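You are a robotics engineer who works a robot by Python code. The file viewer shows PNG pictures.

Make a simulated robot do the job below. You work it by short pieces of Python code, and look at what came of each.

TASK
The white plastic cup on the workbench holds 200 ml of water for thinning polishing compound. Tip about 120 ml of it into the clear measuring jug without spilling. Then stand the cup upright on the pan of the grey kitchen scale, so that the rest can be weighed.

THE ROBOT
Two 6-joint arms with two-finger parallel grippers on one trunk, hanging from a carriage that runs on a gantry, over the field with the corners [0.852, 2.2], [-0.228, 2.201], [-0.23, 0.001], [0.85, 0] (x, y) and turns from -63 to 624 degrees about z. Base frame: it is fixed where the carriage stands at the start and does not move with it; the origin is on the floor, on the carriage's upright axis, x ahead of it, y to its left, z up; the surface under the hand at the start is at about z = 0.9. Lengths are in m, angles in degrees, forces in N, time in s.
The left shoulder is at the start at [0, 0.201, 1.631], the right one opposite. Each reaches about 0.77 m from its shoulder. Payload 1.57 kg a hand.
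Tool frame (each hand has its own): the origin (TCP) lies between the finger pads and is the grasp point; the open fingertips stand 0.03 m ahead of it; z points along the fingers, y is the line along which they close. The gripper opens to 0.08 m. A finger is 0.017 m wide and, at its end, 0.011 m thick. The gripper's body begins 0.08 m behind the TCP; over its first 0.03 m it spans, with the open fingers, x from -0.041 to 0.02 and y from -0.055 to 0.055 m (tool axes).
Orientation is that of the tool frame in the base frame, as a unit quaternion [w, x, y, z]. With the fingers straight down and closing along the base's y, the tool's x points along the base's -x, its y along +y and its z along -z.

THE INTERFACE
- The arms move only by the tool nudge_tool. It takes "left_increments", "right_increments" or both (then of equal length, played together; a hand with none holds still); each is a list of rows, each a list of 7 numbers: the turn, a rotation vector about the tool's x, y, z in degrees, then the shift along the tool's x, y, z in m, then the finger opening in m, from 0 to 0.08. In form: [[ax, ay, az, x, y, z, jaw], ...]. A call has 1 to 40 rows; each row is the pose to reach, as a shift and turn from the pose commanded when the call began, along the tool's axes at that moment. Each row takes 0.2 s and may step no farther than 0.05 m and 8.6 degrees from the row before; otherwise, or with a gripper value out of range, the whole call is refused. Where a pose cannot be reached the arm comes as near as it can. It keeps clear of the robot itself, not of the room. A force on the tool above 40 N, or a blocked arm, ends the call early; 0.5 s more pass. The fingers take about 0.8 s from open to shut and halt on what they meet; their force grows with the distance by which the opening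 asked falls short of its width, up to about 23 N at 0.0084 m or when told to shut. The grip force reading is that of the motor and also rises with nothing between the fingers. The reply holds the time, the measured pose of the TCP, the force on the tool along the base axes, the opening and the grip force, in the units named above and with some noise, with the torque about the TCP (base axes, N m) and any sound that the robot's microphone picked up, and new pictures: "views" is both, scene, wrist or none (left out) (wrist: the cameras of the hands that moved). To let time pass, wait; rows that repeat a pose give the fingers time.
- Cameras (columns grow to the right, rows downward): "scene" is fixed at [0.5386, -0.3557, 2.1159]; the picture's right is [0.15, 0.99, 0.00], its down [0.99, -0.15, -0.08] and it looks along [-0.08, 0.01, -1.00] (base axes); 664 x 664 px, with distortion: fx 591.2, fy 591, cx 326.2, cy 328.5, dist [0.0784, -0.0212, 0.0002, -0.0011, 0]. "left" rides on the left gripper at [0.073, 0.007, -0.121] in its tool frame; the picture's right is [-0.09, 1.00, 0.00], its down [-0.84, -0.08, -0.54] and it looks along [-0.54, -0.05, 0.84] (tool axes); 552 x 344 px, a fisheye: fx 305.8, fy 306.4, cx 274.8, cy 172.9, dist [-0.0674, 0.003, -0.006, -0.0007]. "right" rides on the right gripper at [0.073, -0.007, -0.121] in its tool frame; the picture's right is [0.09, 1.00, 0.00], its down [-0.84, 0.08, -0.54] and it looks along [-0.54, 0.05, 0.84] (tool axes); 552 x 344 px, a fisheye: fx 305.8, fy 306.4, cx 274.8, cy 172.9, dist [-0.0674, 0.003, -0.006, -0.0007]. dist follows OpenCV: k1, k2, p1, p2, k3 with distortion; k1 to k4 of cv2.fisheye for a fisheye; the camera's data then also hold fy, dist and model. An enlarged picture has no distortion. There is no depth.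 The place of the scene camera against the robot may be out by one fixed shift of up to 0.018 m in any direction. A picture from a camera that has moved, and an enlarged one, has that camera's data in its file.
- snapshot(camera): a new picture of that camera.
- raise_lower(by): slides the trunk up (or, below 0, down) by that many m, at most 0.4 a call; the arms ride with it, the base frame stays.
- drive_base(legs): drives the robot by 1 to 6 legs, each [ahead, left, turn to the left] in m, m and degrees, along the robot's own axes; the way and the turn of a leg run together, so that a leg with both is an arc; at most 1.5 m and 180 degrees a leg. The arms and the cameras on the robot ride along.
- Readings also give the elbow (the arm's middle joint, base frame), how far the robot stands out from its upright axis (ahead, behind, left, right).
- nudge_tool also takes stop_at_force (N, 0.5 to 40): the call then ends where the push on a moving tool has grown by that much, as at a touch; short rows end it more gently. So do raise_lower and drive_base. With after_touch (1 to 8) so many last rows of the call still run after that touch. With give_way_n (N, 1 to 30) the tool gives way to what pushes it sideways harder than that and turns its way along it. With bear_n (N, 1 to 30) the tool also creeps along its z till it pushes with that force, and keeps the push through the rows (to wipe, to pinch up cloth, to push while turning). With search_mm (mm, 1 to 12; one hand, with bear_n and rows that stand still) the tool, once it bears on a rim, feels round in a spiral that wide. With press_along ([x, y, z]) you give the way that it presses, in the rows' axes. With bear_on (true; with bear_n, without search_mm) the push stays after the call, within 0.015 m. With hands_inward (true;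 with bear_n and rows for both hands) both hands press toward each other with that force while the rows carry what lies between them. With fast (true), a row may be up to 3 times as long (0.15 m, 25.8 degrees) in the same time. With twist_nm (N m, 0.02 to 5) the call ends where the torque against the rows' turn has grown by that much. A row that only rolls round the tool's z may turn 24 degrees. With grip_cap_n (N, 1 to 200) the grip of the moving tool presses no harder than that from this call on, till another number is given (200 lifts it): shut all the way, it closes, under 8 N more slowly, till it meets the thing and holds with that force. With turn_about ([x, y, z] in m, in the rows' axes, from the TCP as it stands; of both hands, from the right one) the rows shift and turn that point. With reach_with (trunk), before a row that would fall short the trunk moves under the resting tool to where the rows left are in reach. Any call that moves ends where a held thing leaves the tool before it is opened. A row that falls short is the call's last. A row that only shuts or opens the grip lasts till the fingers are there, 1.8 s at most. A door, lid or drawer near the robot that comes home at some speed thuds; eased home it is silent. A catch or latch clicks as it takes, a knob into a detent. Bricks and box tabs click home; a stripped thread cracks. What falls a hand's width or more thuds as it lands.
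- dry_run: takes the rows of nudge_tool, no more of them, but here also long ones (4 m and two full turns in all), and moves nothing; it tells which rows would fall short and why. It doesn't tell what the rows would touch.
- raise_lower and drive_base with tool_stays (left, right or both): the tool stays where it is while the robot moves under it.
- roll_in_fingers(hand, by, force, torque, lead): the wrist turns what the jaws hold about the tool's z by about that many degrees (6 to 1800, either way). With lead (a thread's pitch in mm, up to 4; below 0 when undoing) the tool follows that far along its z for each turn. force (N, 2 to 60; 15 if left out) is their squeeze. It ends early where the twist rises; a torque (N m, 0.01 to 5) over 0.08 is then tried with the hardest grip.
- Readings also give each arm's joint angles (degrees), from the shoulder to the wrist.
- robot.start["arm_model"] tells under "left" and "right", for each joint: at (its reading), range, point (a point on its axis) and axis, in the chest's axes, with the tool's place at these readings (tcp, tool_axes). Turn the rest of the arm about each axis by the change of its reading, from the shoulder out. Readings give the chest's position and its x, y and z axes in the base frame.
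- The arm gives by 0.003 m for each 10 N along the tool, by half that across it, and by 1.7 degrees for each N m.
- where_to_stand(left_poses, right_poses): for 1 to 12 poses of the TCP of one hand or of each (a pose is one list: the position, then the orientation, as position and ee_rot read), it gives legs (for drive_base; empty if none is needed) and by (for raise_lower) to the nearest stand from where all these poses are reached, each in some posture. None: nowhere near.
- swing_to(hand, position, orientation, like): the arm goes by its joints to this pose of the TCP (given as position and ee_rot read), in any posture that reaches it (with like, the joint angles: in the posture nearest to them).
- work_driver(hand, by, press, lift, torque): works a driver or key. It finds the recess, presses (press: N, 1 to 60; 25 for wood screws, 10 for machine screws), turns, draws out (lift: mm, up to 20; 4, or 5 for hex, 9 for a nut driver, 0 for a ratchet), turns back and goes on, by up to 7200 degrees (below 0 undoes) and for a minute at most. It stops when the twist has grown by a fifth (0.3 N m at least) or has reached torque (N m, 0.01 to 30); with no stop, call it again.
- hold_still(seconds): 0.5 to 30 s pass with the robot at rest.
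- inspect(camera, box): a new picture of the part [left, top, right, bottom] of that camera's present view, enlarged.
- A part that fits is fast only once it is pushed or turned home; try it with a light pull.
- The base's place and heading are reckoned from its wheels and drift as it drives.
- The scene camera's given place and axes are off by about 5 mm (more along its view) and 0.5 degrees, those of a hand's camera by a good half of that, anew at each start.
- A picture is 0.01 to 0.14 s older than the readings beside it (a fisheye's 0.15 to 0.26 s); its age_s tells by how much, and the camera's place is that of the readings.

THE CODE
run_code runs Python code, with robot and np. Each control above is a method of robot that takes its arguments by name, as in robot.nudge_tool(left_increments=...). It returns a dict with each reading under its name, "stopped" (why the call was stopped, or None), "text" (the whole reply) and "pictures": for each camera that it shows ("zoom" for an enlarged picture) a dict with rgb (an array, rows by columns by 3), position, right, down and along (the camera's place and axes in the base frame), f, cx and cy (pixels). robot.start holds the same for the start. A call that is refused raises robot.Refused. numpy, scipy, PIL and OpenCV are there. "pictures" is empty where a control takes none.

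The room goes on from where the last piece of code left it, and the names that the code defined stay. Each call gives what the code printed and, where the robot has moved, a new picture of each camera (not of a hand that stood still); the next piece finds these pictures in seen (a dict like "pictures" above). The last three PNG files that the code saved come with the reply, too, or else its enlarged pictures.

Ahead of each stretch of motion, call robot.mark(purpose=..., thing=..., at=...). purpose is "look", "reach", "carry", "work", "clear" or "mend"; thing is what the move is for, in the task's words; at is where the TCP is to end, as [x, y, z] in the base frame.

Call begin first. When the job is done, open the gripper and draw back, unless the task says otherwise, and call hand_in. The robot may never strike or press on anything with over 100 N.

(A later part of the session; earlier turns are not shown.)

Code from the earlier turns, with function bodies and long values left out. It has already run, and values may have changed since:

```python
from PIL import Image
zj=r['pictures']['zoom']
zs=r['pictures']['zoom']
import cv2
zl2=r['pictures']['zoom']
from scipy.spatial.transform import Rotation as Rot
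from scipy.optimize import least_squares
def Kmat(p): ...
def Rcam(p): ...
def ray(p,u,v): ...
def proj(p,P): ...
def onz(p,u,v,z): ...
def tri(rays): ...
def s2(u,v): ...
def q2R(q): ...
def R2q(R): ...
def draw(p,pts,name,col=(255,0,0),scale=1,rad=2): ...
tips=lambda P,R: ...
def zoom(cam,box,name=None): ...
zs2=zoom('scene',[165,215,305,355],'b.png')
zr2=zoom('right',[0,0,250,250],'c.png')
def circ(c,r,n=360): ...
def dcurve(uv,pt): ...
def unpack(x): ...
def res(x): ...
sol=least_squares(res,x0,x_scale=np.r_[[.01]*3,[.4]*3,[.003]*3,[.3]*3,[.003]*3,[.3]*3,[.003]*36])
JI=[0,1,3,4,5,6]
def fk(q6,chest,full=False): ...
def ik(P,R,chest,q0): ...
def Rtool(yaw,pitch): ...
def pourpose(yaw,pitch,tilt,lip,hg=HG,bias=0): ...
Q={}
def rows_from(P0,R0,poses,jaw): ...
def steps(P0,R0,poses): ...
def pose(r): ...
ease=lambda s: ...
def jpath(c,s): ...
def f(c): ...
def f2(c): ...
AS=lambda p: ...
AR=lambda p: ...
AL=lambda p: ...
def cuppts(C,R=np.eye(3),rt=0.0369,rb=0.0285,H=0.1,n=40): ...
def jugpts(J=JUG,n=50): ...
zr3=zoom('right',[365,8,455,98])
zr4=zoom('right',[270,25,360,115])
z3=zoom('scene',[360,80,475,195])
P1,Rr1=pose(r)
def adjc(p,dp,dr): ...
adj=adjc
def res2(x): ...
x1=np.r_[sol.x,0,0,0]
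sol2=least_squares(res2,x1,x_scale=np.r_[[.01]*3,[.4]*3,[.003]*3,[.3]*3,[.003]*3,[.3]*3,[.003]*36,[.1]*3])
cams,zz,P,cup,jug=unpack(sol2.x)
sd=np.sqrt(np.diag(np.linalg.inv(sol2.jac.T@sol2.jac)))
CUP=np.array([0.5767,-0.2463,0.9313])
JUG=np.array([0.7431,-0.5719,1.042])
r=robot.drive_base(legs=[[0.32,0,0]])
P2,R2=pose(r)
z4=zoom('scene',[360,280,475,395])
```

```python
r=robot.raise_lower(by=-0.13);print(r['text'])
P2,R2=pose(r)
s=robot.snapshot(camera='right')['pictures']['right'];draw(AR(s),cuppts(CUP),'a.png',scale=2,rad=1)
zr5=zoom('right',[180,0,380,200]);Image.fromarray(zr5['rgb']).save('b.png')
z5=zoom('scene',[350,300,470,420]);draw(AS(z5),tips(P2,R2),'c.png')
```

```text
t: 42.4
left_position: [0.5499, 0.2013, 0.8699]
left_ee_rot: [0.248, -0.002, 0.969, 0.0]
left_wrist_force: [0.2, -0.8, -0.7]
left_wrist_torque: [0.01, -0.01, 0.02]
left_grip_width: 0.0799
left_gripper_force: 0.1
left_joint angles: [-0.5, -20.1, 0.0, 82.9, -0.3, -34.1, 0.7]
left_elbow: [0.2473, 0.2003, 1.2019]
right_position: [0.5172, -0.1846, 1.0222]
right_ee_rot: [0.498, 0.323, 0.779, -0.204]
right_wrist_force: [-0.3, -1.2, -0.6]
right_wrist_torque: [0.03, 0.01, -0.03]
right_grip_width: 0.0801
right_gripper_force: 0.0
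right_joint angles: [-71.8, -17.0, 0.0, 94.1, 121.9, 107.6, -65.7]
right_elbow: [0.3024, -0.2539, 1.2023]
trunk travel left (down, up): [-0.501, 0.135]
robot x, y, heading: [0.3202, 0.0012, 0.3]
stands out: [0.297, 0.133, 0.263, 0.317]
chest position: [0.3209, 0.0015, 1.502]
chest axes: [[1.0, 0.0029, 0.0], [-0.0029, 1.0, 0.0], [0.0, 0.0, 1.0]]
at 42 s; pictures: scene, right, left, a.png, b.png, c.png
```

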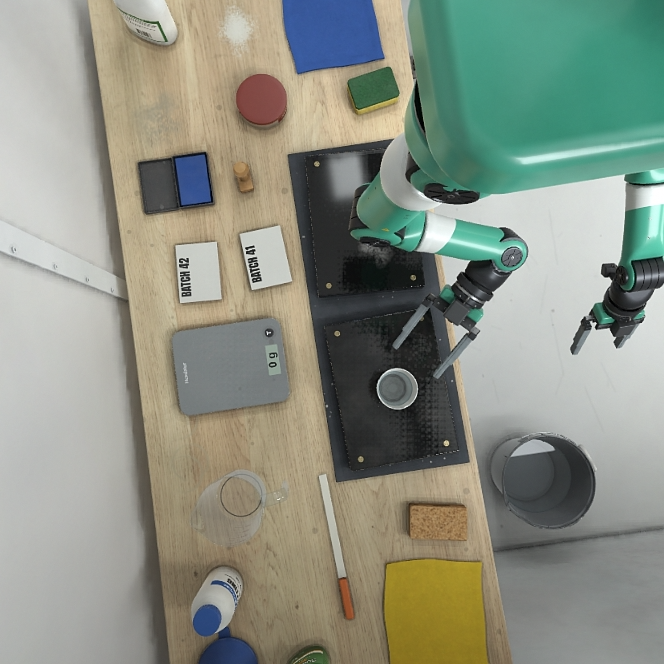

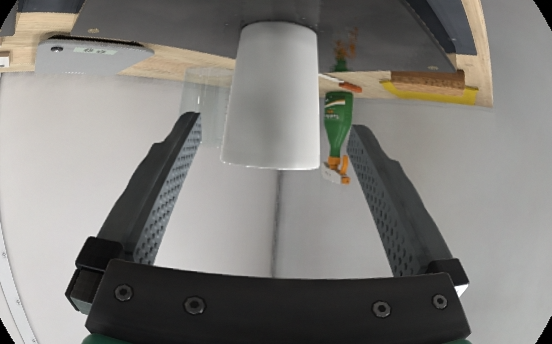

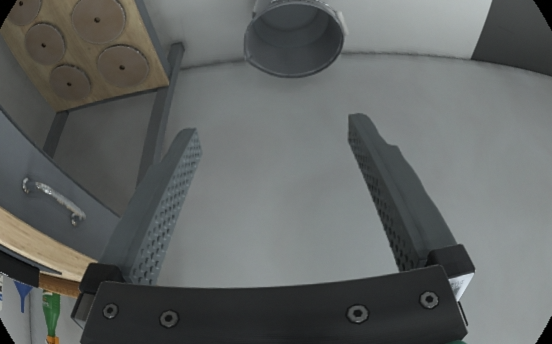

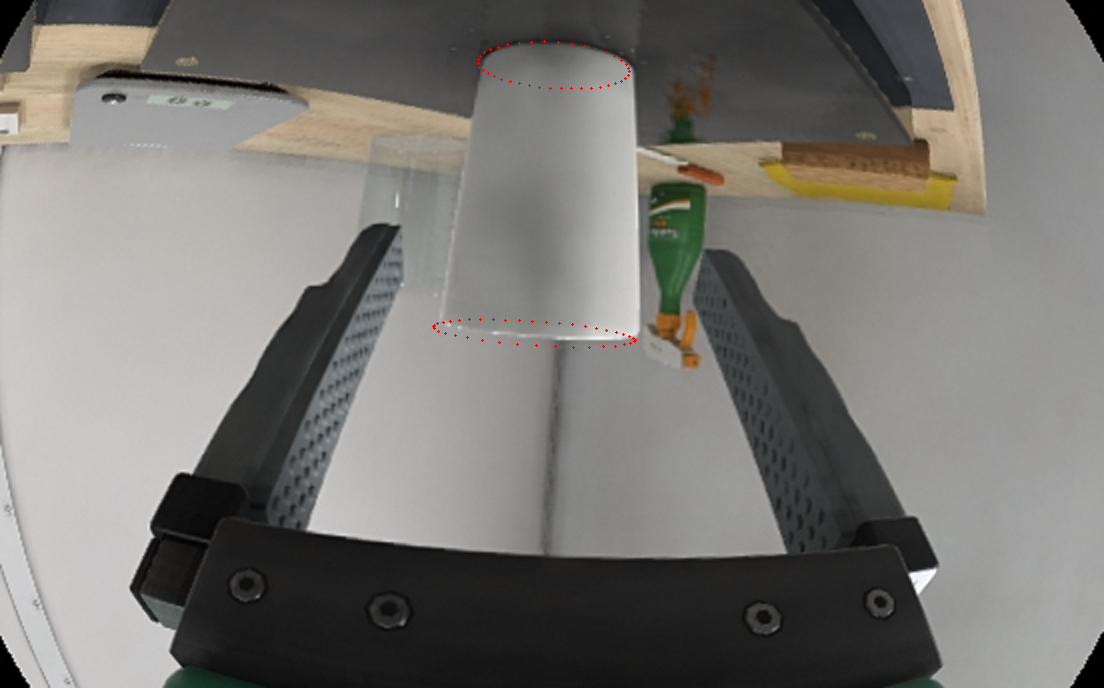

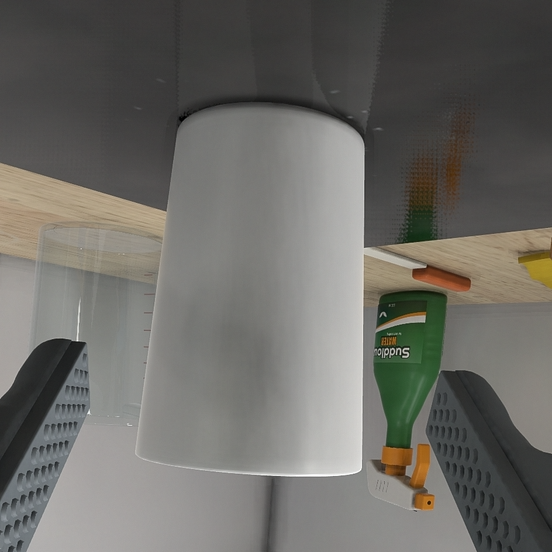

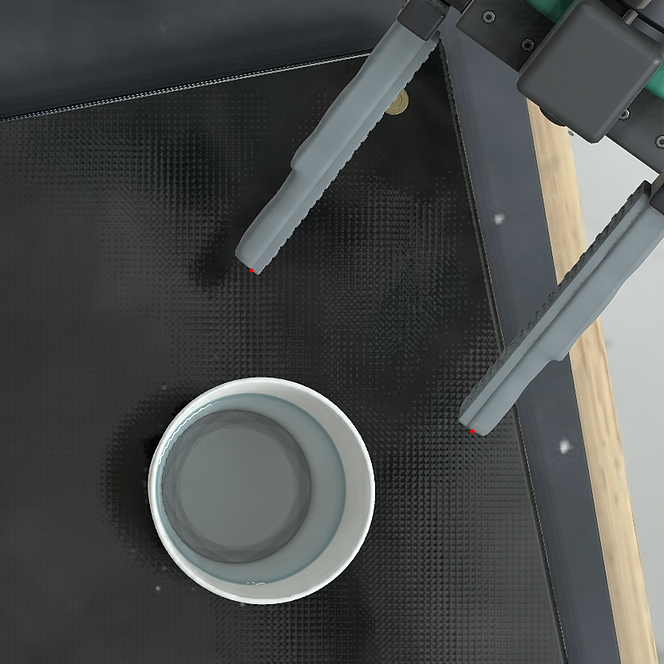

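```python
z6=zoom('scene',[372,363,422,413],'a.png')
print({k:(v if k!='rgb' else v.shape) for k,v in z6.items()})
im=z6['rgb'].astype(float)
for y in (338,): 
    print([ (x,int(im[y-2:y+3,x,0].mean()),int(im[y-2:y+3,x,2].mean())) for x in range(50,130,3)])
    print([ (x,int(im[y-2:y+3,x,0].mean()),int(im[y-2:y+3,x,2].mean())) for x in range(430,620,4)])
r=robot.hold_still(seconds=20);print(r['right_mean force'],r['right_position'],r['right_ee_rot']);F0=np.array(r['right_mean force']);P2,R2=pose(r)
zr5b=zoom('right',[180,0,380,200]);draw(AR(zr5b),np.r_[cuppts(CUP),[P2+R2@[sx*0.0085,sy*0.04,0.03] for sx in(-1,1) for sy in(-1,1)]],'b.png',rad=1)
```

```text
{'position': array([ 0.5386, -0.3557,  2.1159]), 'right': array([0.1466, 0.9892, 0.    ]), 'down': array([ 0.9862, -0.1461, -0.078 ]), 'along': array([-0.0772,  0.0114, -0.997 ]), 'f': 7869.8, 'cx': -608.8, 'cy': -458.8, 'age_s': 0.1, 'rgb': (664, 664, 3)}
[(50, 27, 25), (53, 29, 28), (56, 28, 27), (59, 29, 26), (62, 164, 156), (65, 150, 148), (68, 190, 191), (71, 217, 220), (74, 233, 236), (77, 207, 216), (80, 132, 159), (83, 127, 154), (86, 144, 166), (89, 131, 148), (92, 117, 130), (95, 76, 83), (98, 90, 97), (101, 87, 94), (104, 80, 86), (107, 88, 94), (110, 91, 99), (113, 97, 103), (116, 101, 108), (119, 101, 108), (122, 100, 107), (125, 101, 109), (128, 103, 110)]
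[(430, 100, 105), (434, 99, 104), (438, 94, 98), (442, 79, 82), (446, 73, 76), (450, 71, 74), (454, 80, 83), (458, 102, 107), (462, 108, 113), (466, 110, 115), (470, 110, 116), (474, 111, 117), (478, 111, 116), (482, 111, 117), (486, 109, 116), (490, 110, 116), (494, 110, 116), (498, 109, 116), (502, 109, 116), (506, 110, 117), (510, 109, 117), (514, 108, 116), (518, 104, 115), (522, 101, 113), (526, 98, 110), (530, 92, 107), (534, 90, 106), (538, 122, 127), (542, 138, 134), (546, 140, 137), (550, 141, 137), (554, 143, 141), (558, 143, 142), (562, 145, 142), (566, 145, 143), (570, 146, 145), (574, 146, 145), (578, 147, 145), (582, 150, 147), (586, 149, 147), (590, 149, 148), (594, 154, 153), (598, 202, 203), (602, 233, 237), (606, 192, 195), (610, 35, 37), (614, 31, 33), (618, 36, 38)]
[0.01, 0.01, -0.04] [0.5169, -0.1847, 1.0202] [0.498, 0.324, 0.778, -0.204]
at 62 s; pictures: scene, a.png, b.png
```

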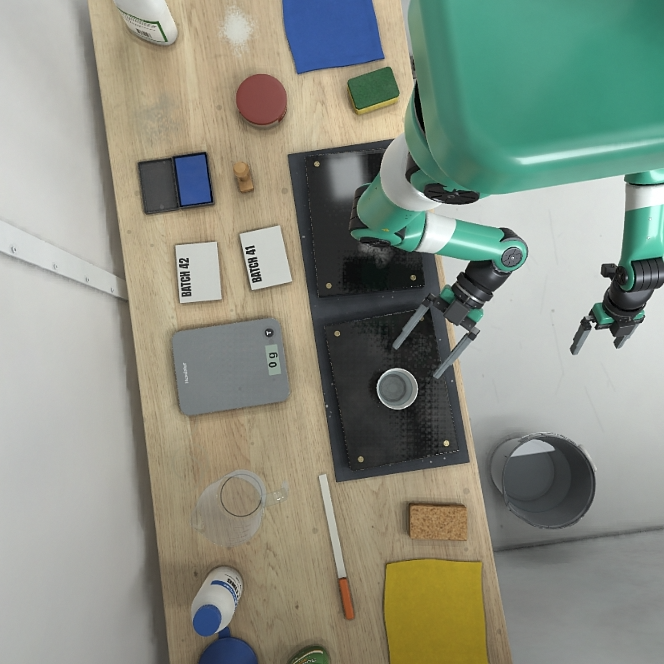

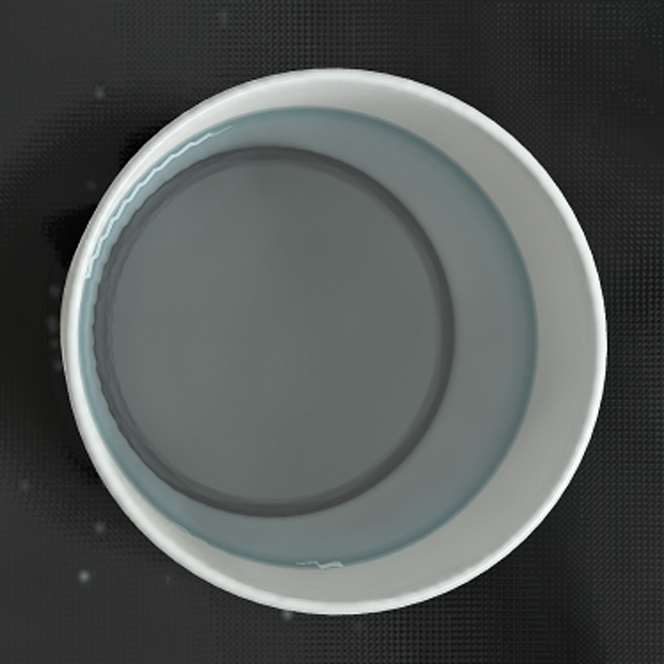

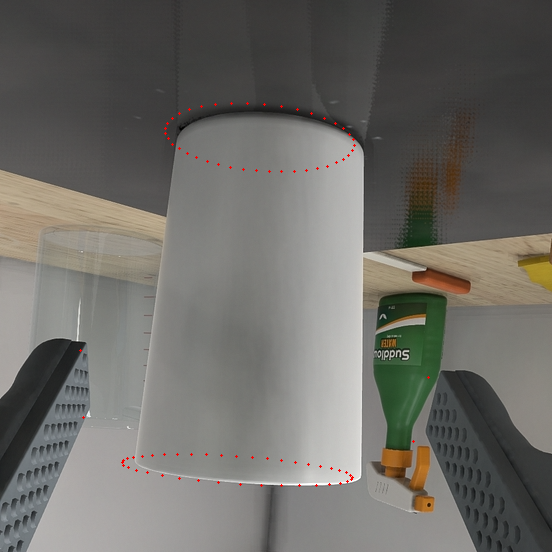

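```python
def yawof(R): return np.degrees(np.arctan2(R[1,2],R[0,2]))
print(yawof(R2),np.degrees(np.arcsin(-R2[2,2])),R2[:,1])
YG=yawof(R2);h=np.array([np.cos(np.radians(YG)),np.sin(np.radians(YG)),0])
CUPn=P2+0.0893*h;CUPn[2]=0.9313;DRIFT=CUPn-CUP;print(CUPn,DRIFT)
HG=0.057;PG=CUPn+[0,0,HG];RG=Rtool(YG,25)
def slerp(Ra,Rb,s): return Ra@Rot.from_rotvec(Rot.from_matrix(Ra.T@Rb).as_rotvec()*s).as_matrix()
N=11;poses=[]
for s in np.linspace(0,1,N+1)[1:]:
    e=ease(s);P=P2+(PG-P2)*e;P[2]=P2[2]+(PG[2]-P2[2])*(1-(1-e)**2);poses.append((P,slerp(R2,RG,e)))
rows=rows_from(P2,R2,poses,0.08);print(robot.dry_run(right_increments=rows)['text'])
robot.mark(purpose='reach',thing='white plastic cup',at=list(map(float,PG)))
r=robot.nudge_tool(right_increments=rows,views='both');print(r['text'])
z7=zoom('scene',[345,325,455,435],'a.png')
```

```text
-44.8853035449528 24.878188232463486 [0.7074 0.7068 0.0053]
[ 0.5802 -0.2477  0.9313] [ 0.0035 -0.0014  0.    ]
every row is in reach
t: 64.9
left_position: [0.5496, 0.2011, 0.8695]
left_ee_rot: [0.248, -0.002, 0.969, 0.0]
left_wrist_force: [-0.1, -0.6, 0.5]
left_wrist_torque: [0.02, 0.02, 0.02]
left_grip_width: 0.0799
left_gripper_force: 0.1
left_joint angles: [-0.5, -20.0, 0.0, 82.6, -0.4, -33.9, 0.8]
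left_elbow: [0.2493, 0.202, 1.203]
right_position: [0.5802, -0.2483, 0.9881]
right_ee_rot: [0.498, 0.324, 0.778, -0.204]
right_wrist_force: [-0.2, -0.2, -0.1]
right_wrist_torque: [0.0, 0.01, -0.02]
right_grip_width: 0.0801
right_gripper_force: 0.1
right_joint angles: [-39.2, -17.1, 0.0, 85.1, 111.6, 75.9, -71.7]
right_elbow: [0.2761, -0.2325, 1.2034]
right joints allow a turn about the tool's z of: [240.0, -100.0]
trunk travel left (down, up): [-0.501, 0.135]
robot x, y, heading: [0.3202, 0.0012, 0.3]
stands out: [0.317, 0.133, 0.263, 0.308]
chest position: [0.3209, 0.0015, 1.502]
chest axes: [[1.0, 0.0029, 0.0], [-0.0029, 1.0, 0.0], [0.0, 0.0, 1.0]]
at 65 s; pictures: scene, right, a.png
```

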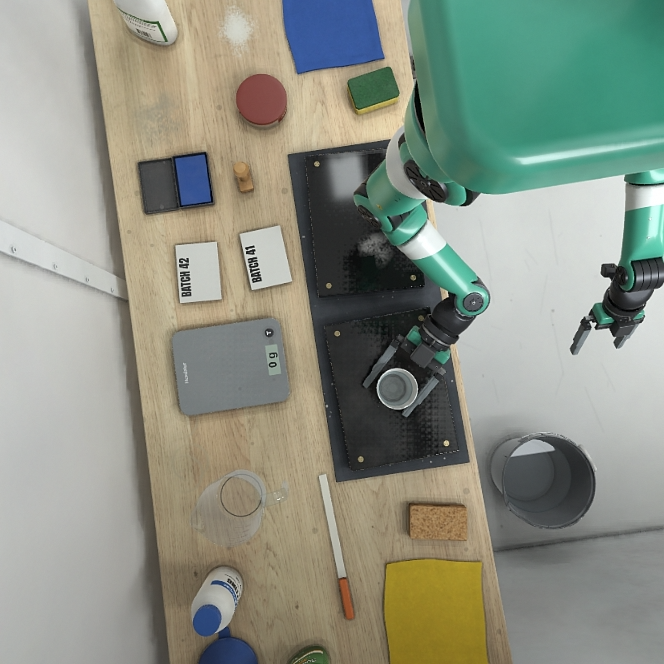

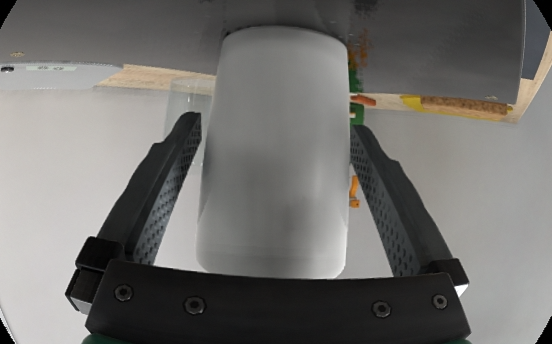

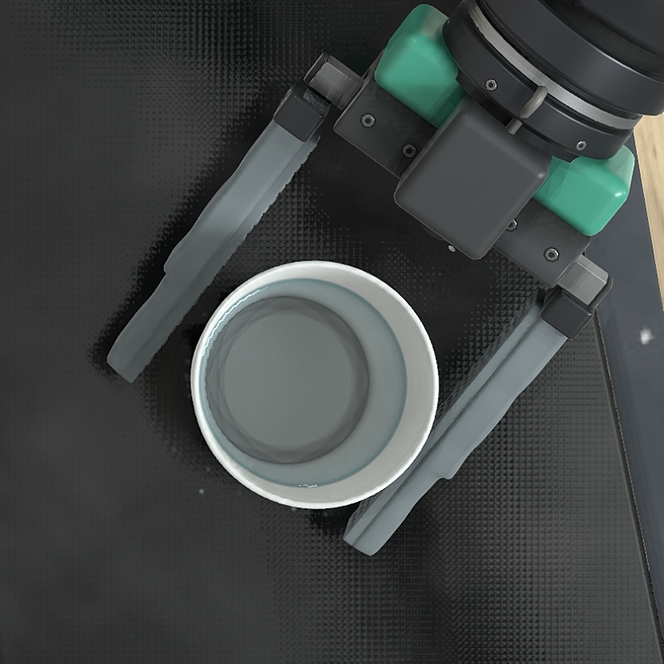

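```python
zg0=zoom('right',[130,0,430,300])
r=robot.nudge_tool(right_increments=[[0,0,0,0,0,0,0.0]],grip_cap_n=10,views='both');print(r['text'])
zg1=zoom('right',[130,0,430,300],'b.png')
z8=zoom('scene',[345,325,455,435],'a.png')
```

```text
t: 66.3
left_position: [0.5496, 0.2011, 0.8695]
left_ee_rot: [0.248, -0.002, 0.969, 0.0]
left_wrist_force: [0.8, -0.2, 0.4]
left_mean force: [-0.01, -0.25, 0.13]
left_wrist_torque: [0.0, 0.01, -0.01]
left_grip_width: 0.0799
left_gripper_force: 0.1
left_joint angles: [-0.5, -20.0, 0.0, 82.6, -0.4, -33.9, 0.8]
left_elbow: [0.2493, 0.202, 1.203]
right_position: [0.5805, -0.2481, 0.9884]
right_ee_rot: [0.495, 0.322, 0.781, -0.204]
right_wrist_force: [-0.2, 0.1, -0.1]
right_mean force: [0.0, 0.18, 0.14]
right_wrist_torque: [-0.01, 0.01, 0.01]
right_grip_width: 0.0675
right_gripper_force: 8.6
right_joint angles: [-38.9, -17.2, 0.0, 85.5, 112.0, 75.8, -72.5]
right_elbow: [0.2783, -0.2353, 1.2024]
right joints allow a turn about the tool's z of: [240.0, -100.0]
trunk travel left (down, up): [-0.501, 0.135]
robot x, y, heading: [0.3202, 0.0012, 0.3]
stands out: [0.313, 0.133, 0.263, 0.305]
chest position: [0.3209, 0.0015, 1.502]
chest axes: [[1.0, 0.0029, 0.0], [-0.0029, 1.0, 0.0], [0.0, 0.0, 1.0]]
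at 66 s; pictures: scene, right, b.png, a.png
```

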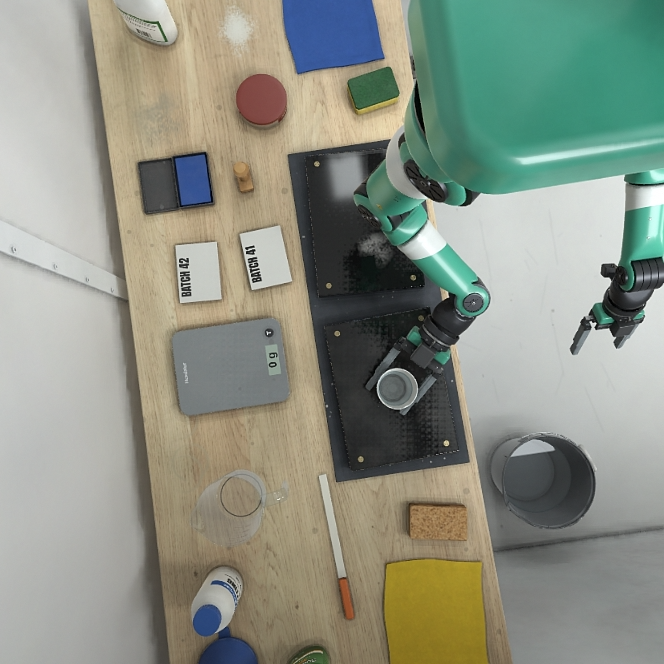

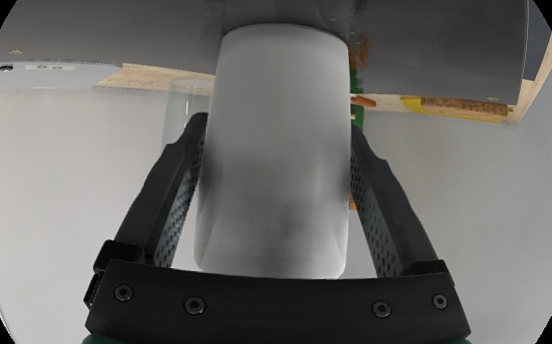

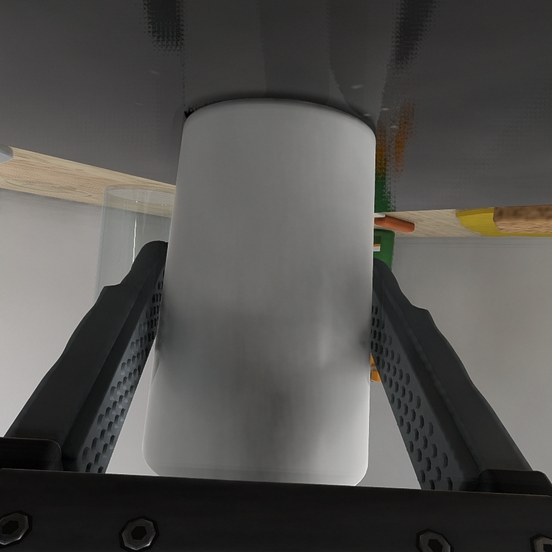

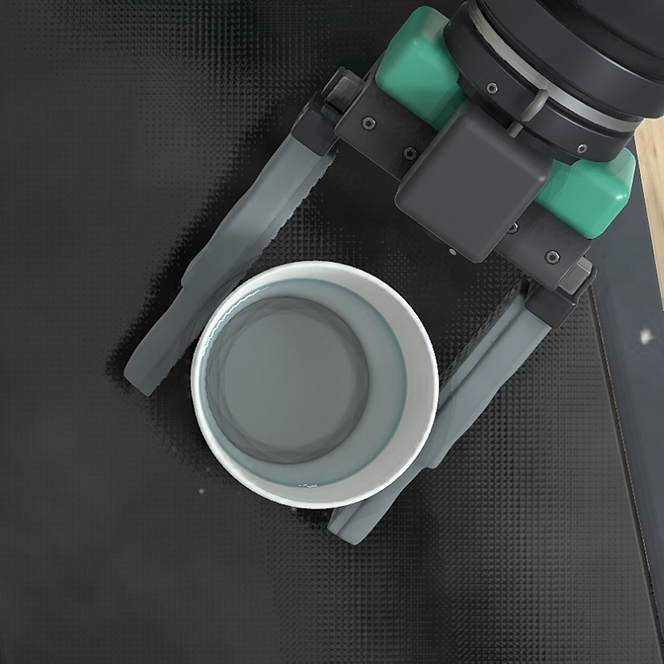

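```python
Pg,Rg=pose(r)
cupT_p=Rg.T@(CUPn-Pg);cupT_R=Rg.T@np.eye(3)   # cup foot and axes in tool frame
def vol(tilt,r0=0.0272,r1=0.0355,D=0.097,head=0):
    z=(np.arange(400)+.5)/400*D;rr=r0+(r1-r0)*z/D;t=np.radians(tilt)
    x0=((z-D)*np.cos(t)+r1*np.sin(t)-head)/max(np.sin(t),1e-6)
    u=np.clip(x0/rr,-1,1);return float((rr**2*(np.arccos(u)-u*np.sqrt(1-u*u))).sum()*D/400*1e6)
for t in (0.01,30,35,38,40,45,50,55,58,60,62,64,66,68,70): print(t,round(vol(t)),round(vol(t,head=0.002)),round(vol(t,D=0.094)),round(vol(t,r0=0.028,r1=0.036,D=0.098)))
JUGn=JUG+DRIFT;print(JUGn)
def box(x,y,z,n=(3,3,12)): return np.array(np.meshgrid(np.linspace(*x,n[0]),np.linspace(*y,n[1]),np.linspace(*z,n[2]))).reshape(3,-1).T
def handpts(w=0.0675):
    p=[]
    for s in(-1,1):
        p+=[box((-.0085,.0085),(s*w/2,s*(w/2+.012)),(-0.005,.03)),box((-.01,.01),(s*w/2,s*(w/2+.018)),(-0.09,-.005),(3,3,20))]
    p+=[box((-.041,.02),(-.058,.058),(-.14,-.08),(6,12,6)),box((.02,.1),(-.03,.02),(-.16,-.10),(8,5,6)),box((-.04,.04),(-.04,.04),(-.26,-.14),(5,5,8))]
    return np.concatenate(p)
HPTS=handpts()
CPTS=np.concatenate([circ([0,0,z],0.0286+0.084*z,48) for z in np.linspace(0,0.1,26)])@cupT_R.T+cupT_p
from scipy.spatial import cKDTree
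def jugcloud(J):
    p=[circ(J-[0,0,dz],0.0602-0.076*dz,160) for dz in np.linspace(0,0.143,50)]
    p.append(box((-.016,.006),(.058,.11),(-.12,-.004),(5,12,25))+J);p.append(box((-.012,.02),(-.075,-.058),(-.02,0.0),(8,5,5))+J)
    return cKDTree(np.concatenate(p))
JT=jugcloud(JUGn)
def clear(P,R): return JT.query(CPTS@R.T+P)[0].min(),JT.query(HPTS@R.T+P)[0].min()
Rz=lambda a:Rot.from_rotvec([0,0,np.radians(a)]).as_matrix()
def cuppose(yaw,tilt,lip=None,foot=None,bias=0):
    d=np.array([np.cos(np.radians(yaw+90-bias)),np.sin(np.radians(yaw+90-bias)),0])
    Rt=Rot.from_rotvec(np.cross([0,0,1],d)*np.radians(tilt)).as_matrix()
    R=Rt@Rz(yaw-YG)@Rg
    if foot is None: foot=lip-Rt@(d*0.0365+[0,0,0.1])
    return foot-R@cupT_p,R
YP=-64;ch=np.array(r['chest position'])
for bias in (0,15):
  d=np.array([np.cos(np.radians(YP+90-bias)),np.sin(np.radians(YP+90-bias)),0])
  for t,dist in [(22,0.055),(30,0.04),(38,0.028),(45,0.025),(55,0.022),(65,0.02)]:
    for hz in np.arange(0.015,0.1,0.002):
        P,R=cuppose(YP,t,JUGn-dist*d+[0,0,hz],bias=bias);c_=clear(P,R)
        if min(c_)>0.010:break
    print(bias,t,dist,round(hz,3),np.round(c_,3),np.round(ik(P,R,ch,Q['p40'])[0]))
```

```text
0.01 301 301 292 317
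30 226 234 217 238
35 211 220 202 222
38 202 210 193 213
40 195 204 186 206
45 177 186 168 187
50 157 167 148 165
55 133 143 124 140
58 116 127 108 122
60 104 116 97 110
62 93 104 86 98
64 81 92 75 86
66 70 81 65 74
68 60 70 55 63
70 50 60 46 53
[ 0.7466 -0.5733  1.042 ]
0 22 0.055 0.063 [0.023 0.011] [  39.   17.   67.  122.   38. -137.]
0 30 0.04 0.067 [0.021 0.011] [  36.   20.   65.  116.   43. -139.]
0 38 0.028 0.065 [0.02 0.01] [  33.   22.   60.  110.   47. -139.]
0 45 0.025 0.059 [0.022 0.01 ] [  31.   24.   55.  104.   50. -139.]
0 55 0.022 0.051 [0.024 0.011] [  30.   28.   46.   96.   53. -138.]
0 65 0.02 0.045 [0.028 0.01 ] [  28.   33.   35.   88.   57. -137.]
15 22 0.055 0.073 [0.028 0.011] [  37.   14.   80.  134.   49. -150.]
15 30 0.04 0.073 [0.025 0.011] [  34.   18.   76.  130.   55. -153.]
15 38 0.028 0.069 [0.023 0.011] [  31.   21.   71.  126.   59. -155.]
15 45 0.025 0.065 [0.026 0.01 ] [  30.   24.   66.  122.   63. -157.]
15 55 0.022 0.057 [0.03  0.011] [  28.   28.   58.  117.   66. -160.]
15 65 0.02 0.047 [0.03  0.012] [  26.   34.   45.  111.   69. -159.]
at 66 s; pictures: none, as the robot has not moved
```

```python
d=np.array([np.cos(np.radians(YP+90)),np.sin(np.radians(YP+90)),0])
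from scipy.interpolate import PchipInterpolator as PC
fd=PC([0,20,30,38,45,55,65,75],[0.075,0.058,0.041,0.030,0.026,0.023,0.021,0.02]);fh=PC([0,20,30,38,45,55,65,75],[0.058,0.060,0.063,0.061,0.056,0.048,0.042,0.038])
def pp(t): return cuppose(YP,t,JUGn-float(fd(t))*d+[0,0,float(fh(t))])
T0=20
Pe,Re=pp(T0);foot_e=Pe+Re@cupT_p
B=[CUPn,CUPn+[0,0,0.10],np.array([0.585,-0.56,foot_e[2]]),foot_e]
bez=lambda B,s:(1-s)**3*B[0]+3*(1-s)**2*s*B[1]+3*(1-s)*s*s*B[2]+s**3*B[3]
N=26;poses=[];q=np.array(r['right_joint angles'])[JI]
for s in np.linspace(0,1,N+1)[1:]:
    e=ease(s);t=T0*ease(np.clip((s-0.55)/0.45,0,1));yaw=YG+(YP-YG)*ease(np.clip((e-0.08)/0.6,0,1))
    P,R=cuppose(yaw,t,foot=bez(B,e));poses.append((P,R));q,er=ik(P,R,ch,q)
    print(P,round(t),round(yaw),np.round(clear(P,R),3),np.round(q),round(er,1))
print(steps(Pg,Rg,poses).max(0))
# rows are counted from the commanded pose (PG, RG)
rows=rows_from(Pg,Rg,poses,0.0);print(robot.dry_run(right_increments=rows)['text'])
print([ (t,np.round(clear(*pp(t)),3)) for t in range(20,72,5)])
```

```text
[ 0.5805 -0.2481  0.9897] 0 -45 [0.226 0.227] [-39. -17.  86. 112.  76. -73.] 0.0
[ 0.5805 -0.2484  0.9934] 0 -45 [0.226 0.227] [-39. -18.  87. 112.  76. -74.] 0.0
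[ 0.5805 -0.2493  0.999 ] 0 -45 [0.225 0.226] [-39. -18.  89. 112.  76. -75.] 0.0
[ 0.5806 -0.2518  1.0062] 0 -45 [0.223 0.225] [-38. -19.  92. 113.  76. -77.] 0.0
[ 0.5807 -0.2564  1.0144] 0 -45 [0.22  0.221] [-36. -20.  95. 113.  76. -79.] 0.0
[ 0.5809 -0.2639  1.0232] 0 -45 [0.215 0.216] [-34. -21.  98. 113.  75. -82.] 0.0
[ 0.5812 -0.2748  1.032 ] 0 -46 [0.206 0.209] [-30. -22. 101. 113.  73. -85.] 0.0
[ 0.5817 -0.2895  1.0406] 0 -48 [0.196 0.2  ] [-25. -23. 103. 113.  71. -88.] 0.0
[ 0.5824 -0.308   1.0485] 0 -50 [0.182 0.185] [-19. -24. 105. 114.  67. -91.] 0.0
[ 0.5834 -0.3302  1.0556] 0 -52 [0.166 0.165] [-12. -23. 107. 115.  63. -96.] 0.0
[ 0.5848 -0.3555  1.0616] 0 -55 [0.15  0.143] [  -3.  -23.  108.  117.   59. -100.] 0.0
[ 0.5866 -0.3834  1.0666] 0 -57 [0.134 0.121] [   5.  -21.  108.  119.   55. -106.] 0.0
[ 0.5888 -0.4129  1.0705] 0 -60 [0.12  0.102] [  13.  -19.  107.  122.   51. -111.] 0.0
[ 0.5915 -0.4431  1.0734] 0 -62 [0.11  0.091] [  21.  -16.  106.  126.   47. -116.] 0.0
[ 0.5949 -0.4729  1.0755] 0 -63 [0.091 0.08 ] [  27.  -12.  104.  130.   44. -122.] 0.0
[ 0.5994 -0.5011  1.0768] 1 -64 [0.074 0.06 ] [  32.   -8.  101.  133.   42. -128.] 0.0
[ 0.6048 -0.5269  1.0775] 3 -64 [0.06  0.043] [  36.   -5.   97.  136.   39. -133.] 0.0
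[ 0.611  -0.5498  1.0777] 5 -64 [0.049 0.031] [  39.   -1.   93.  137.   38. -137.] 0.0
[ 0.6177 -0.5692  1.0775] 7 -64 [0.041 0.022] [  40.    3.   88.  137.   37. -139.] 0.0
[ 0.6245 -0.5852  1.0771] 10 -64 [0.036 0.017] [  41.    6.   84.  135.   37. -140.] 0.0
[ 0.6312 -0.5977  1.0765] 12 -64 [0.032 0.015] [  41.    9.   79.  133.   36. -139.] 0.0
[ 0.6373 -0.607   1.0759] 15 -64 [0.029 0.014] [  41.   12.   75.  130.   36. -139.] 0.0
[ 0.6427 -0.6135  1.0752] 17 -64 [0.027 0.013] [  41.   14.   72.  127.   36. -138.] 0.0
[ 0.6469 -0.6176  1.0747] 18 -64 [0.025 0.01 ] [  40.   16.   69.  125.   36. -137.] 0.0
[ 0.6496 -0.6199  1.0743] 20 -64 [0.023 0.009] [  40.   17.   67.  123.   36. -136.] 0.0
[ 0.6506 -0.6207  1.0742] 20 -64 [0.023 0.008] [  40.   17.   67.  122.   36. -136.] 0.0
[0.0304 2.6758]
every row is in reach
[(20, array([0.023, 0.008])), (25, array([0.021, 0.009])), (30, array([0.02 , 0.008])), (35, array([0.019, 0.008])), (40, array([0.019, 0.008])), (45, array([0.02 , 0.008])), (50, array([0.021, 0.009])), (55, array([0.022, 0.008])), (60, array([0.024, 0.007])), (65, array([0.025, 0.007])), (70, array([0.027, 0.009]))]
at 66 s; pictures: scene
```

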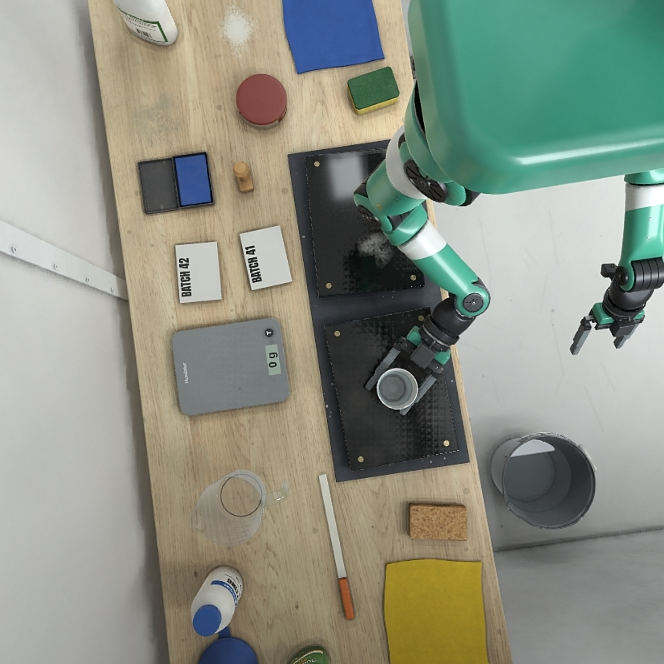

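```python
fh=PC([0,20,30,38,45,55,65,75],[0.064,0.066,0.066,0.063,0.058,0.050,0.044,0.040])
Pe,Re=pp(T0);foot_e=Pe+Re@cupT_p
B=[CUPn,CUPn+[0,0,0.10],np.array([0.585,-0.56,foot_e[2]]),foot_e]
poses=[]
for s in np.linspace(0,1,N+1)[1:]:
    e=ease(s);t=T0*ease(np.clip((s-0.55)/0.45,0,1));yaw=YG+(YP-YG)*ease(np.clip((e-0.08)/0.6,0,1))
    poses.append(cuppose(yaw,t,foot=bez(B,e)))
rows=rows_from(Pg,Rg,poses,0.0)
robot.mark(purpose='carry',thing='white plastic cup',at=list(map(float,Pe)))
r=robot.nudge_tool(right_increments=rows,views='both');print(r['text'])
def cupstate(r):
    P,R=pose(r);ax=R@cupT_R[:,2];return P+R@cupT_p,R@cupT_R,np.degrees(np.arccos(ax[2])),np.degrees(np.arctan2(ax[1],ax[0]))
print(Pe,cupstate(r)[2:])
rh=robot.hold_still(seconds=30);print(rh['right_mean force'],rh['right_position'],cupstate(rh)[2:]);F1=np.array(rh['right_mean force'])
ft,Rc,_,_=cupstate(rh)
z9=zoom('scene',[150,410,300,560]);Image.fromarray(z9['rgb']).save('a.png')
draw(AS(z9),np.r_[cuppts(ft-DRIFT,Rc),jugpts(JUG)],'b.png',rad=1)
s=robot.snapshot(camera='right')['pictures']['right'];draw(AR(s),np.r_[cuppts(ft,Rc),jugpts(JUGn)],'c.png',scale=2,rad=1)
```

```text
t: 72.1
left_position: [0.5495, 0.2013, 0.8695]
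left_ee_rot: [0.248, -0.002, 0.969, 0.0]
left_wrist_force: [-0.1, 1.1, -0.7]
left_wrist_torque: [-0.03, -0.02, 0.0]
left_grip_width: 0.0799
left_gripper_force: 0.0
left_joint angles: [-0.5, -20.0, 0.0, 82.6, -0.4, -33.9, 0.8]
left_elbow: [0.2493, 0.202, 1.203]
right_position: [0.6486, -0.6193, 1.081]
right_ee_rot: [0.37, 0.362, 0.754, -0.404]
right_wrist_force: [0.6, -0.2, -1.7]
right_wrist_torque: [-0.05, -0.05, 0.0]
right_grip_width: 0.0733
right_gripper_force: 9.0
right_joint angles: [40.1, 16.4, 0.0, 69.8, 124.9, 37.6, -138.5]
right_elbow: [0.4096, -0.2741, 1.2201]
right joints allow a turn about the tool's z of: [310.0, -30.0]
trunk travel left (down, up): [-0.501, 0.135]
robot x, y, heading: [0.3202, 0.0012, 0.3]
stands out: [0.379, 0.133, 0.263, 0.67]
chest position: [0.3208, 0.0017, 1.502]
chest axes: [[1.0, 0.0029, -0.0001], [-0.0029, 1.0, 0.0002], [0.0001, -0.0002, 1.0]]
[ 0.6506 -0.6207  1.0802] (np.float64(19.973868684071356), np.float64(26.275883073550908))
[0.02, -0.01, -2.17] [0.6487, -0.6193, 1.0811] (np.float64(19.913610479212274), np.float64(26.140997993354667))
at 102 s; pictures: scene, right, a.png, b.png, c.png
```

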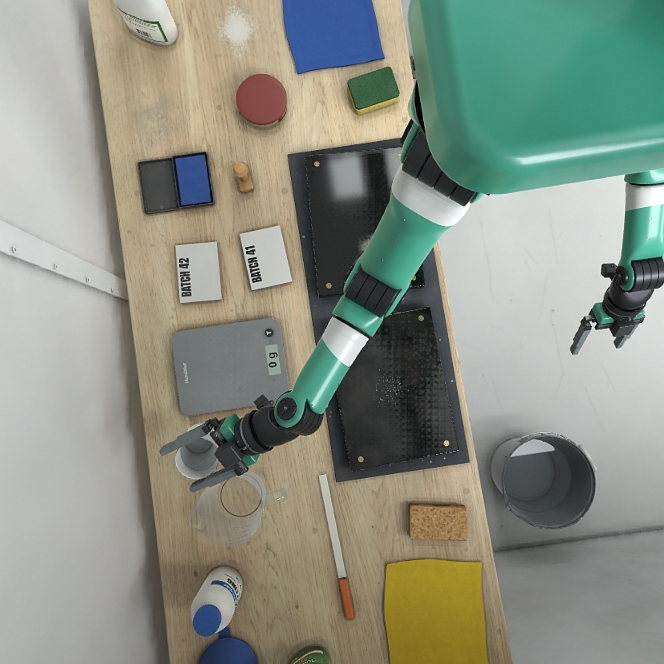

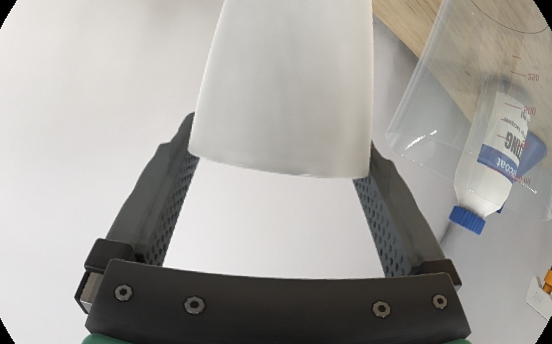

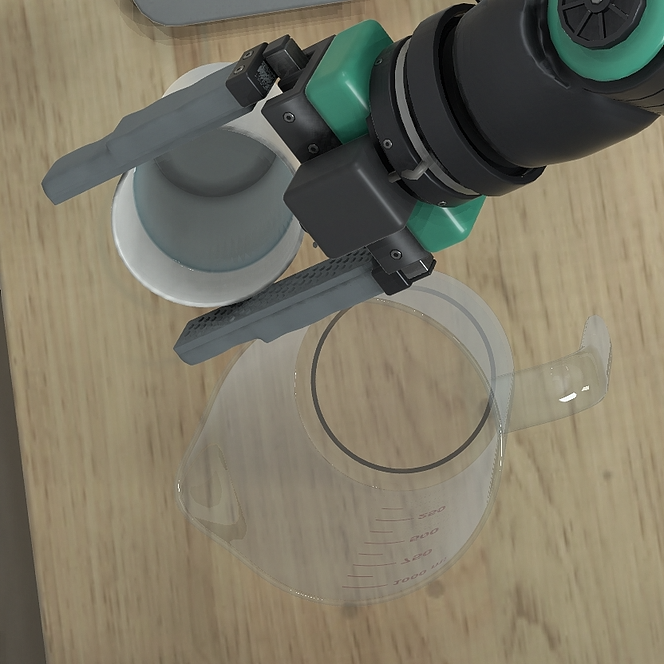

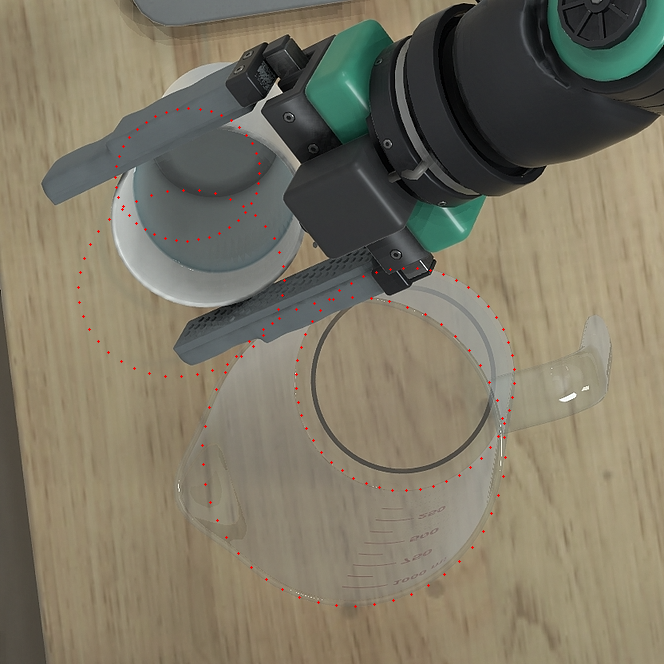

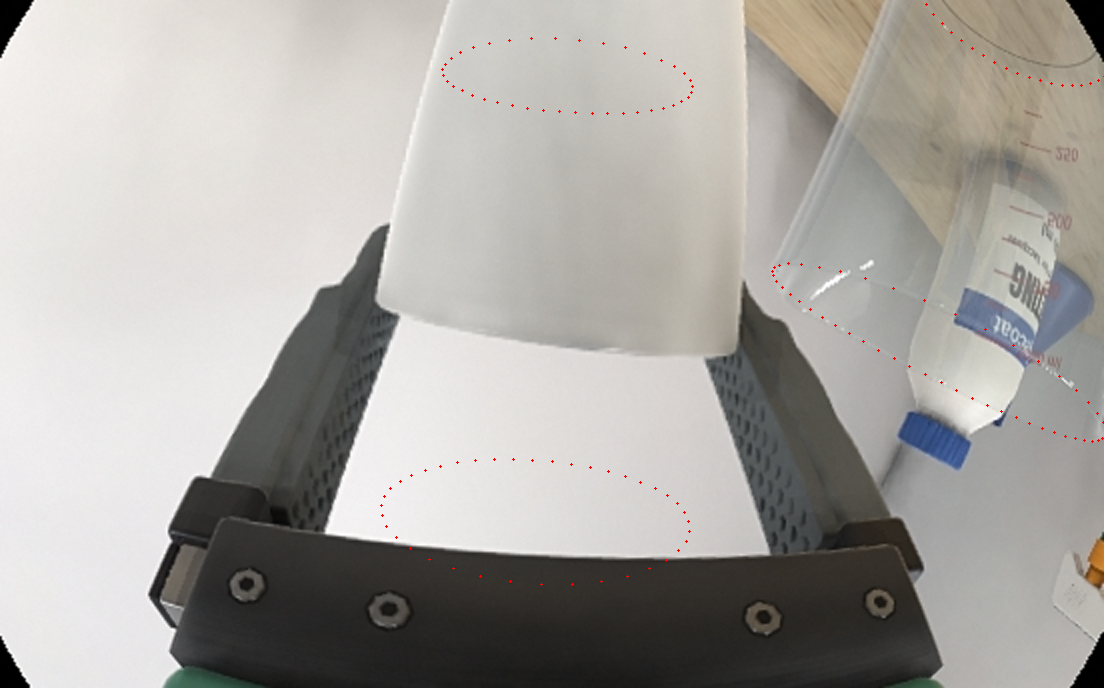

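```python
print(rh['text'])
rA=r
a=r['pictures']['right']['rgb'];b=robot.snapshot(camera='right')['pictures']['right']['rgb']
Image.fromarray(np.concatenate([a,b],0)).resize((828,1032)).save('a.png')
zp=zoom('scene',[350,345,440,435],'b.png')
zr6=zoom('right',[150,0,410,260],'c.png')
```

```text
t: 102.1
left_position: [0.5495, 0.2013, 0.8695]
left_ee_rot: [0.248, -0.002, 0.969, 0.0]
left_wrist_force: [0.3, 0.2, -1.0]
left_mean force: [-0.06, 0.0, 0.0]
left_wrist_torque: [-0.02, 0.0, 0.01]
left_grip_width: 0.0799
left_gripper_force: 0.1
left_joint angles: [-0.5, -20.0, 0.0, 82.6, -0.4, -33.9, 0.8]
left_elbow: [0.2493, 0.202, 1.203]
right_position: [0.6487, -0.6193, 1.0811]
right_ee_rot: [0.37, 0.363, 0.754, -0.404]
right_wrist_force: [1.1, 0.2, -2.1]
right_mean force: [0.02, -0.01, -2.17]
right_wrist_torque: [-0.02, -0.04, -0.02]
right_grip_width: 0.0733
right_gripper_force: 8.8
right_joint angles: [40.1, 16.4, 0.0, 69.9, 125.0, 37.6, -138.6]
right_elbow: [0.4096, -0.2741, 1.2201]
trunk travel left (down, up): [-0.501, 0.135]
robot x, y, heading: [0.3202, 0.0012, 0.3]
stands out: [0.379, 0.133, 0.263, 0.67]
chest position: [0.3208, 0.0016, 1.502]
chest axes: [[1.0, 0.0029, -0.0001], [-0.0029, 1.0, 0.0001], [0.0001, -0.0001, 1.0]]
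at 102 s; pictures: a.png, b.png, c.png
```

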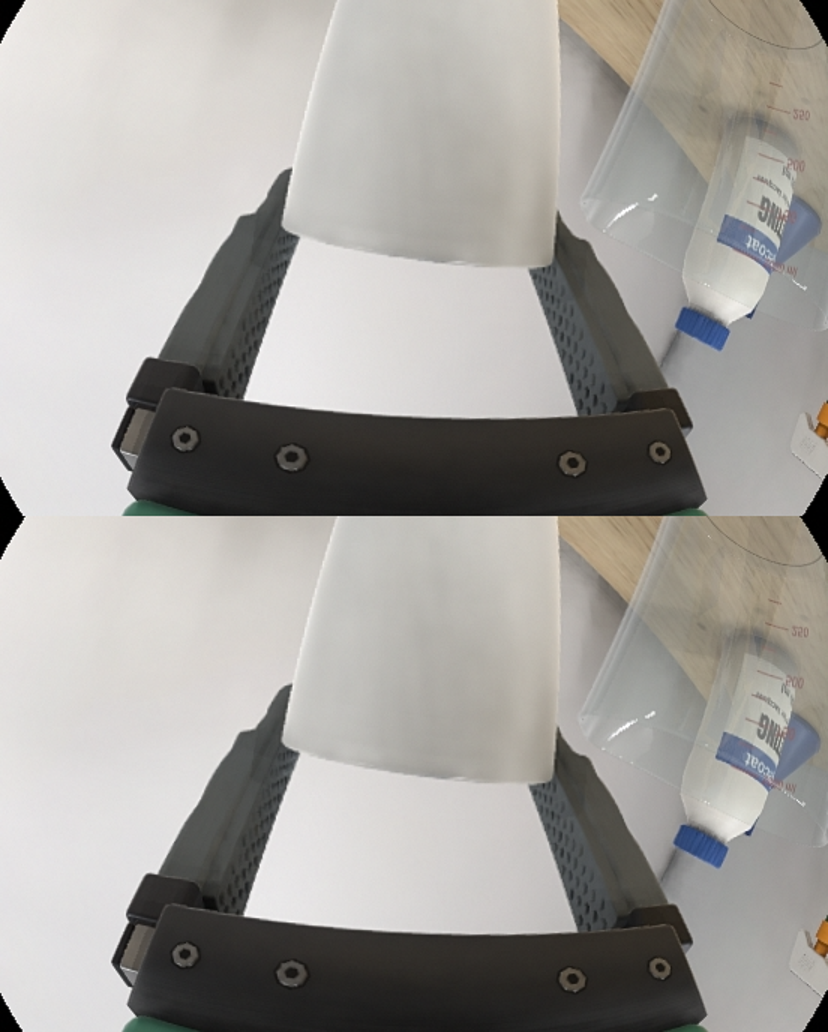

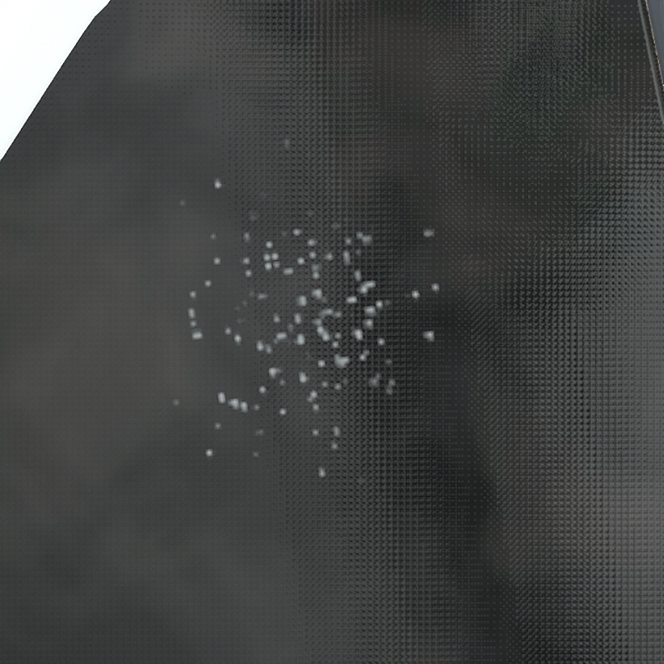

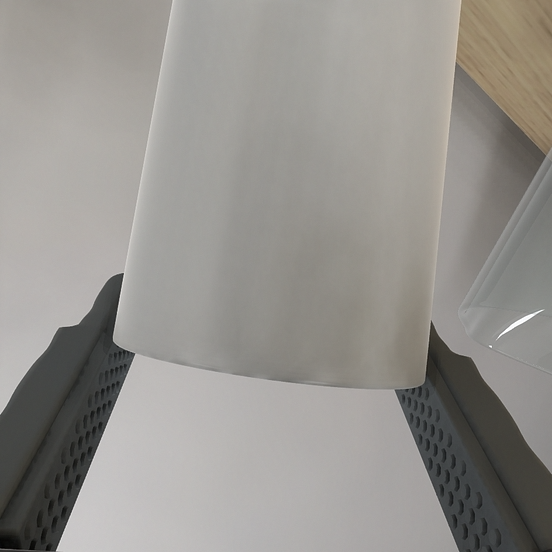

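```python
Ph,Rh=pose(rh)
def silh(p,ft,Rc):
    top=circ([0,0,0.1],0.037,180)@Rc.T+ft;bot=circ([0,0,0],0.0286,180)@Rc.T+ft
    uv=np.r_[proj(p,top),proj(p,bot)].astype(np.float32)
    return cv2.convexHull(uv)[:,0].astype(float),proj(p,top)
def fitcup(x):
    Rc=Rot.from_rotvec(np.radians([x[3],x[4],0])).as_matrix();ftt=x[:3]-Rc@[0,0,0.1]
    Rw=Rh@cupT_R@Rc;fw=Ph+Rh@(cupT_p+cupT_R@ftt);return fw,Rw
def rr(x):
    fw,Rw=fitcup(x);o=[]
    hull,_=silh(AR(zr6),fw,Rw)
    for pt in[(172,0),(148,140),(124,272),(114,335),(200,371),(290,383),(380,389),(426,378),(435,260),(448,120),(461,0)]: o.append(dcurve(hull,np.array(pt,float)+[-5,0])/1.5)
    hull,top=silh(AS(z9),fw-DRIFT,Rw)
    for pt in[(112,215),(130,270),(165,298),(205,307),(270,285),(298,245),(120,180)]: o.append(dcurve(top,np.array(pt,float))/2)
    for pt in[(215,62),(185,72),(165,93)]: o.append(dcurve(hull,np.array(pt,float))/2)
    return np.array(o)
sf=least_squares(rr,[0,0,0.06,0,0],x_scale=[.001,.001,.001,1,1]);print(sf.x,np.round(sf.fun,1))
fw,Rw=fitcup(sf.x)
print('foot',fw,'axis',Rw[:,2],'tilt',np.degrees(np.arccos(Rw[2,2])))
print('rim centre in tool',Rh.T@(fw+0.1*Rw[:,2]-Ph),'axis in tool',Rh.T@Rw[:,2],'before',cupT_R[:,2],cupT_p+0.1*cupT_R[:,2])
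draw(AR(zr6),np.r_[cuppts(fw,Rw),[Ph+Rh@[sx*0.0085,sy*0.0366,z] for sx in(-1,1) for sy in(-1,1) for z in np.arange(-0.06,0.031,0.01)]],'a.png',rad=1)
draw(AS(z9),np.r_[cuppts(fw-DRIFT,Rw),[Ph-DRIFT+Rh@[sx*0.0085,sy*0.0366,z] for sx in(-1,1) for sy in(-1,1) for z in np.arange(-0.06,0.031,0.01)]],'b.png',rad=1)
z10=zoom('scene',[155,415,245,505],'c.png')
```

```text
[-0.0043  0.0116  0.0532 -0.8704  4.755 ] [-13.8  -2.1   9.9  14.6  -5.3  -1.    4.7   1.6  -8.5   1.7  11.7  -3.4
  -0.8  -0.1   0.6   3.    5.3  -5.5  -9.   -8.2  -6.5]
foot [ 0.6084 -0.6207  0.9843] axis [0.3842 0.1346 0.9134] tilt 24.024308805279965
rim centre in tool [ 0.0085  0.0052 -0.0089] axis in tool [-0.9216  0.0693 -0.3818] before [-0.9043  0.0001 -0.4269] [-0.0386  0.     -0.0188]
at 102 s; pictures: a.png, b.png, c.png
```

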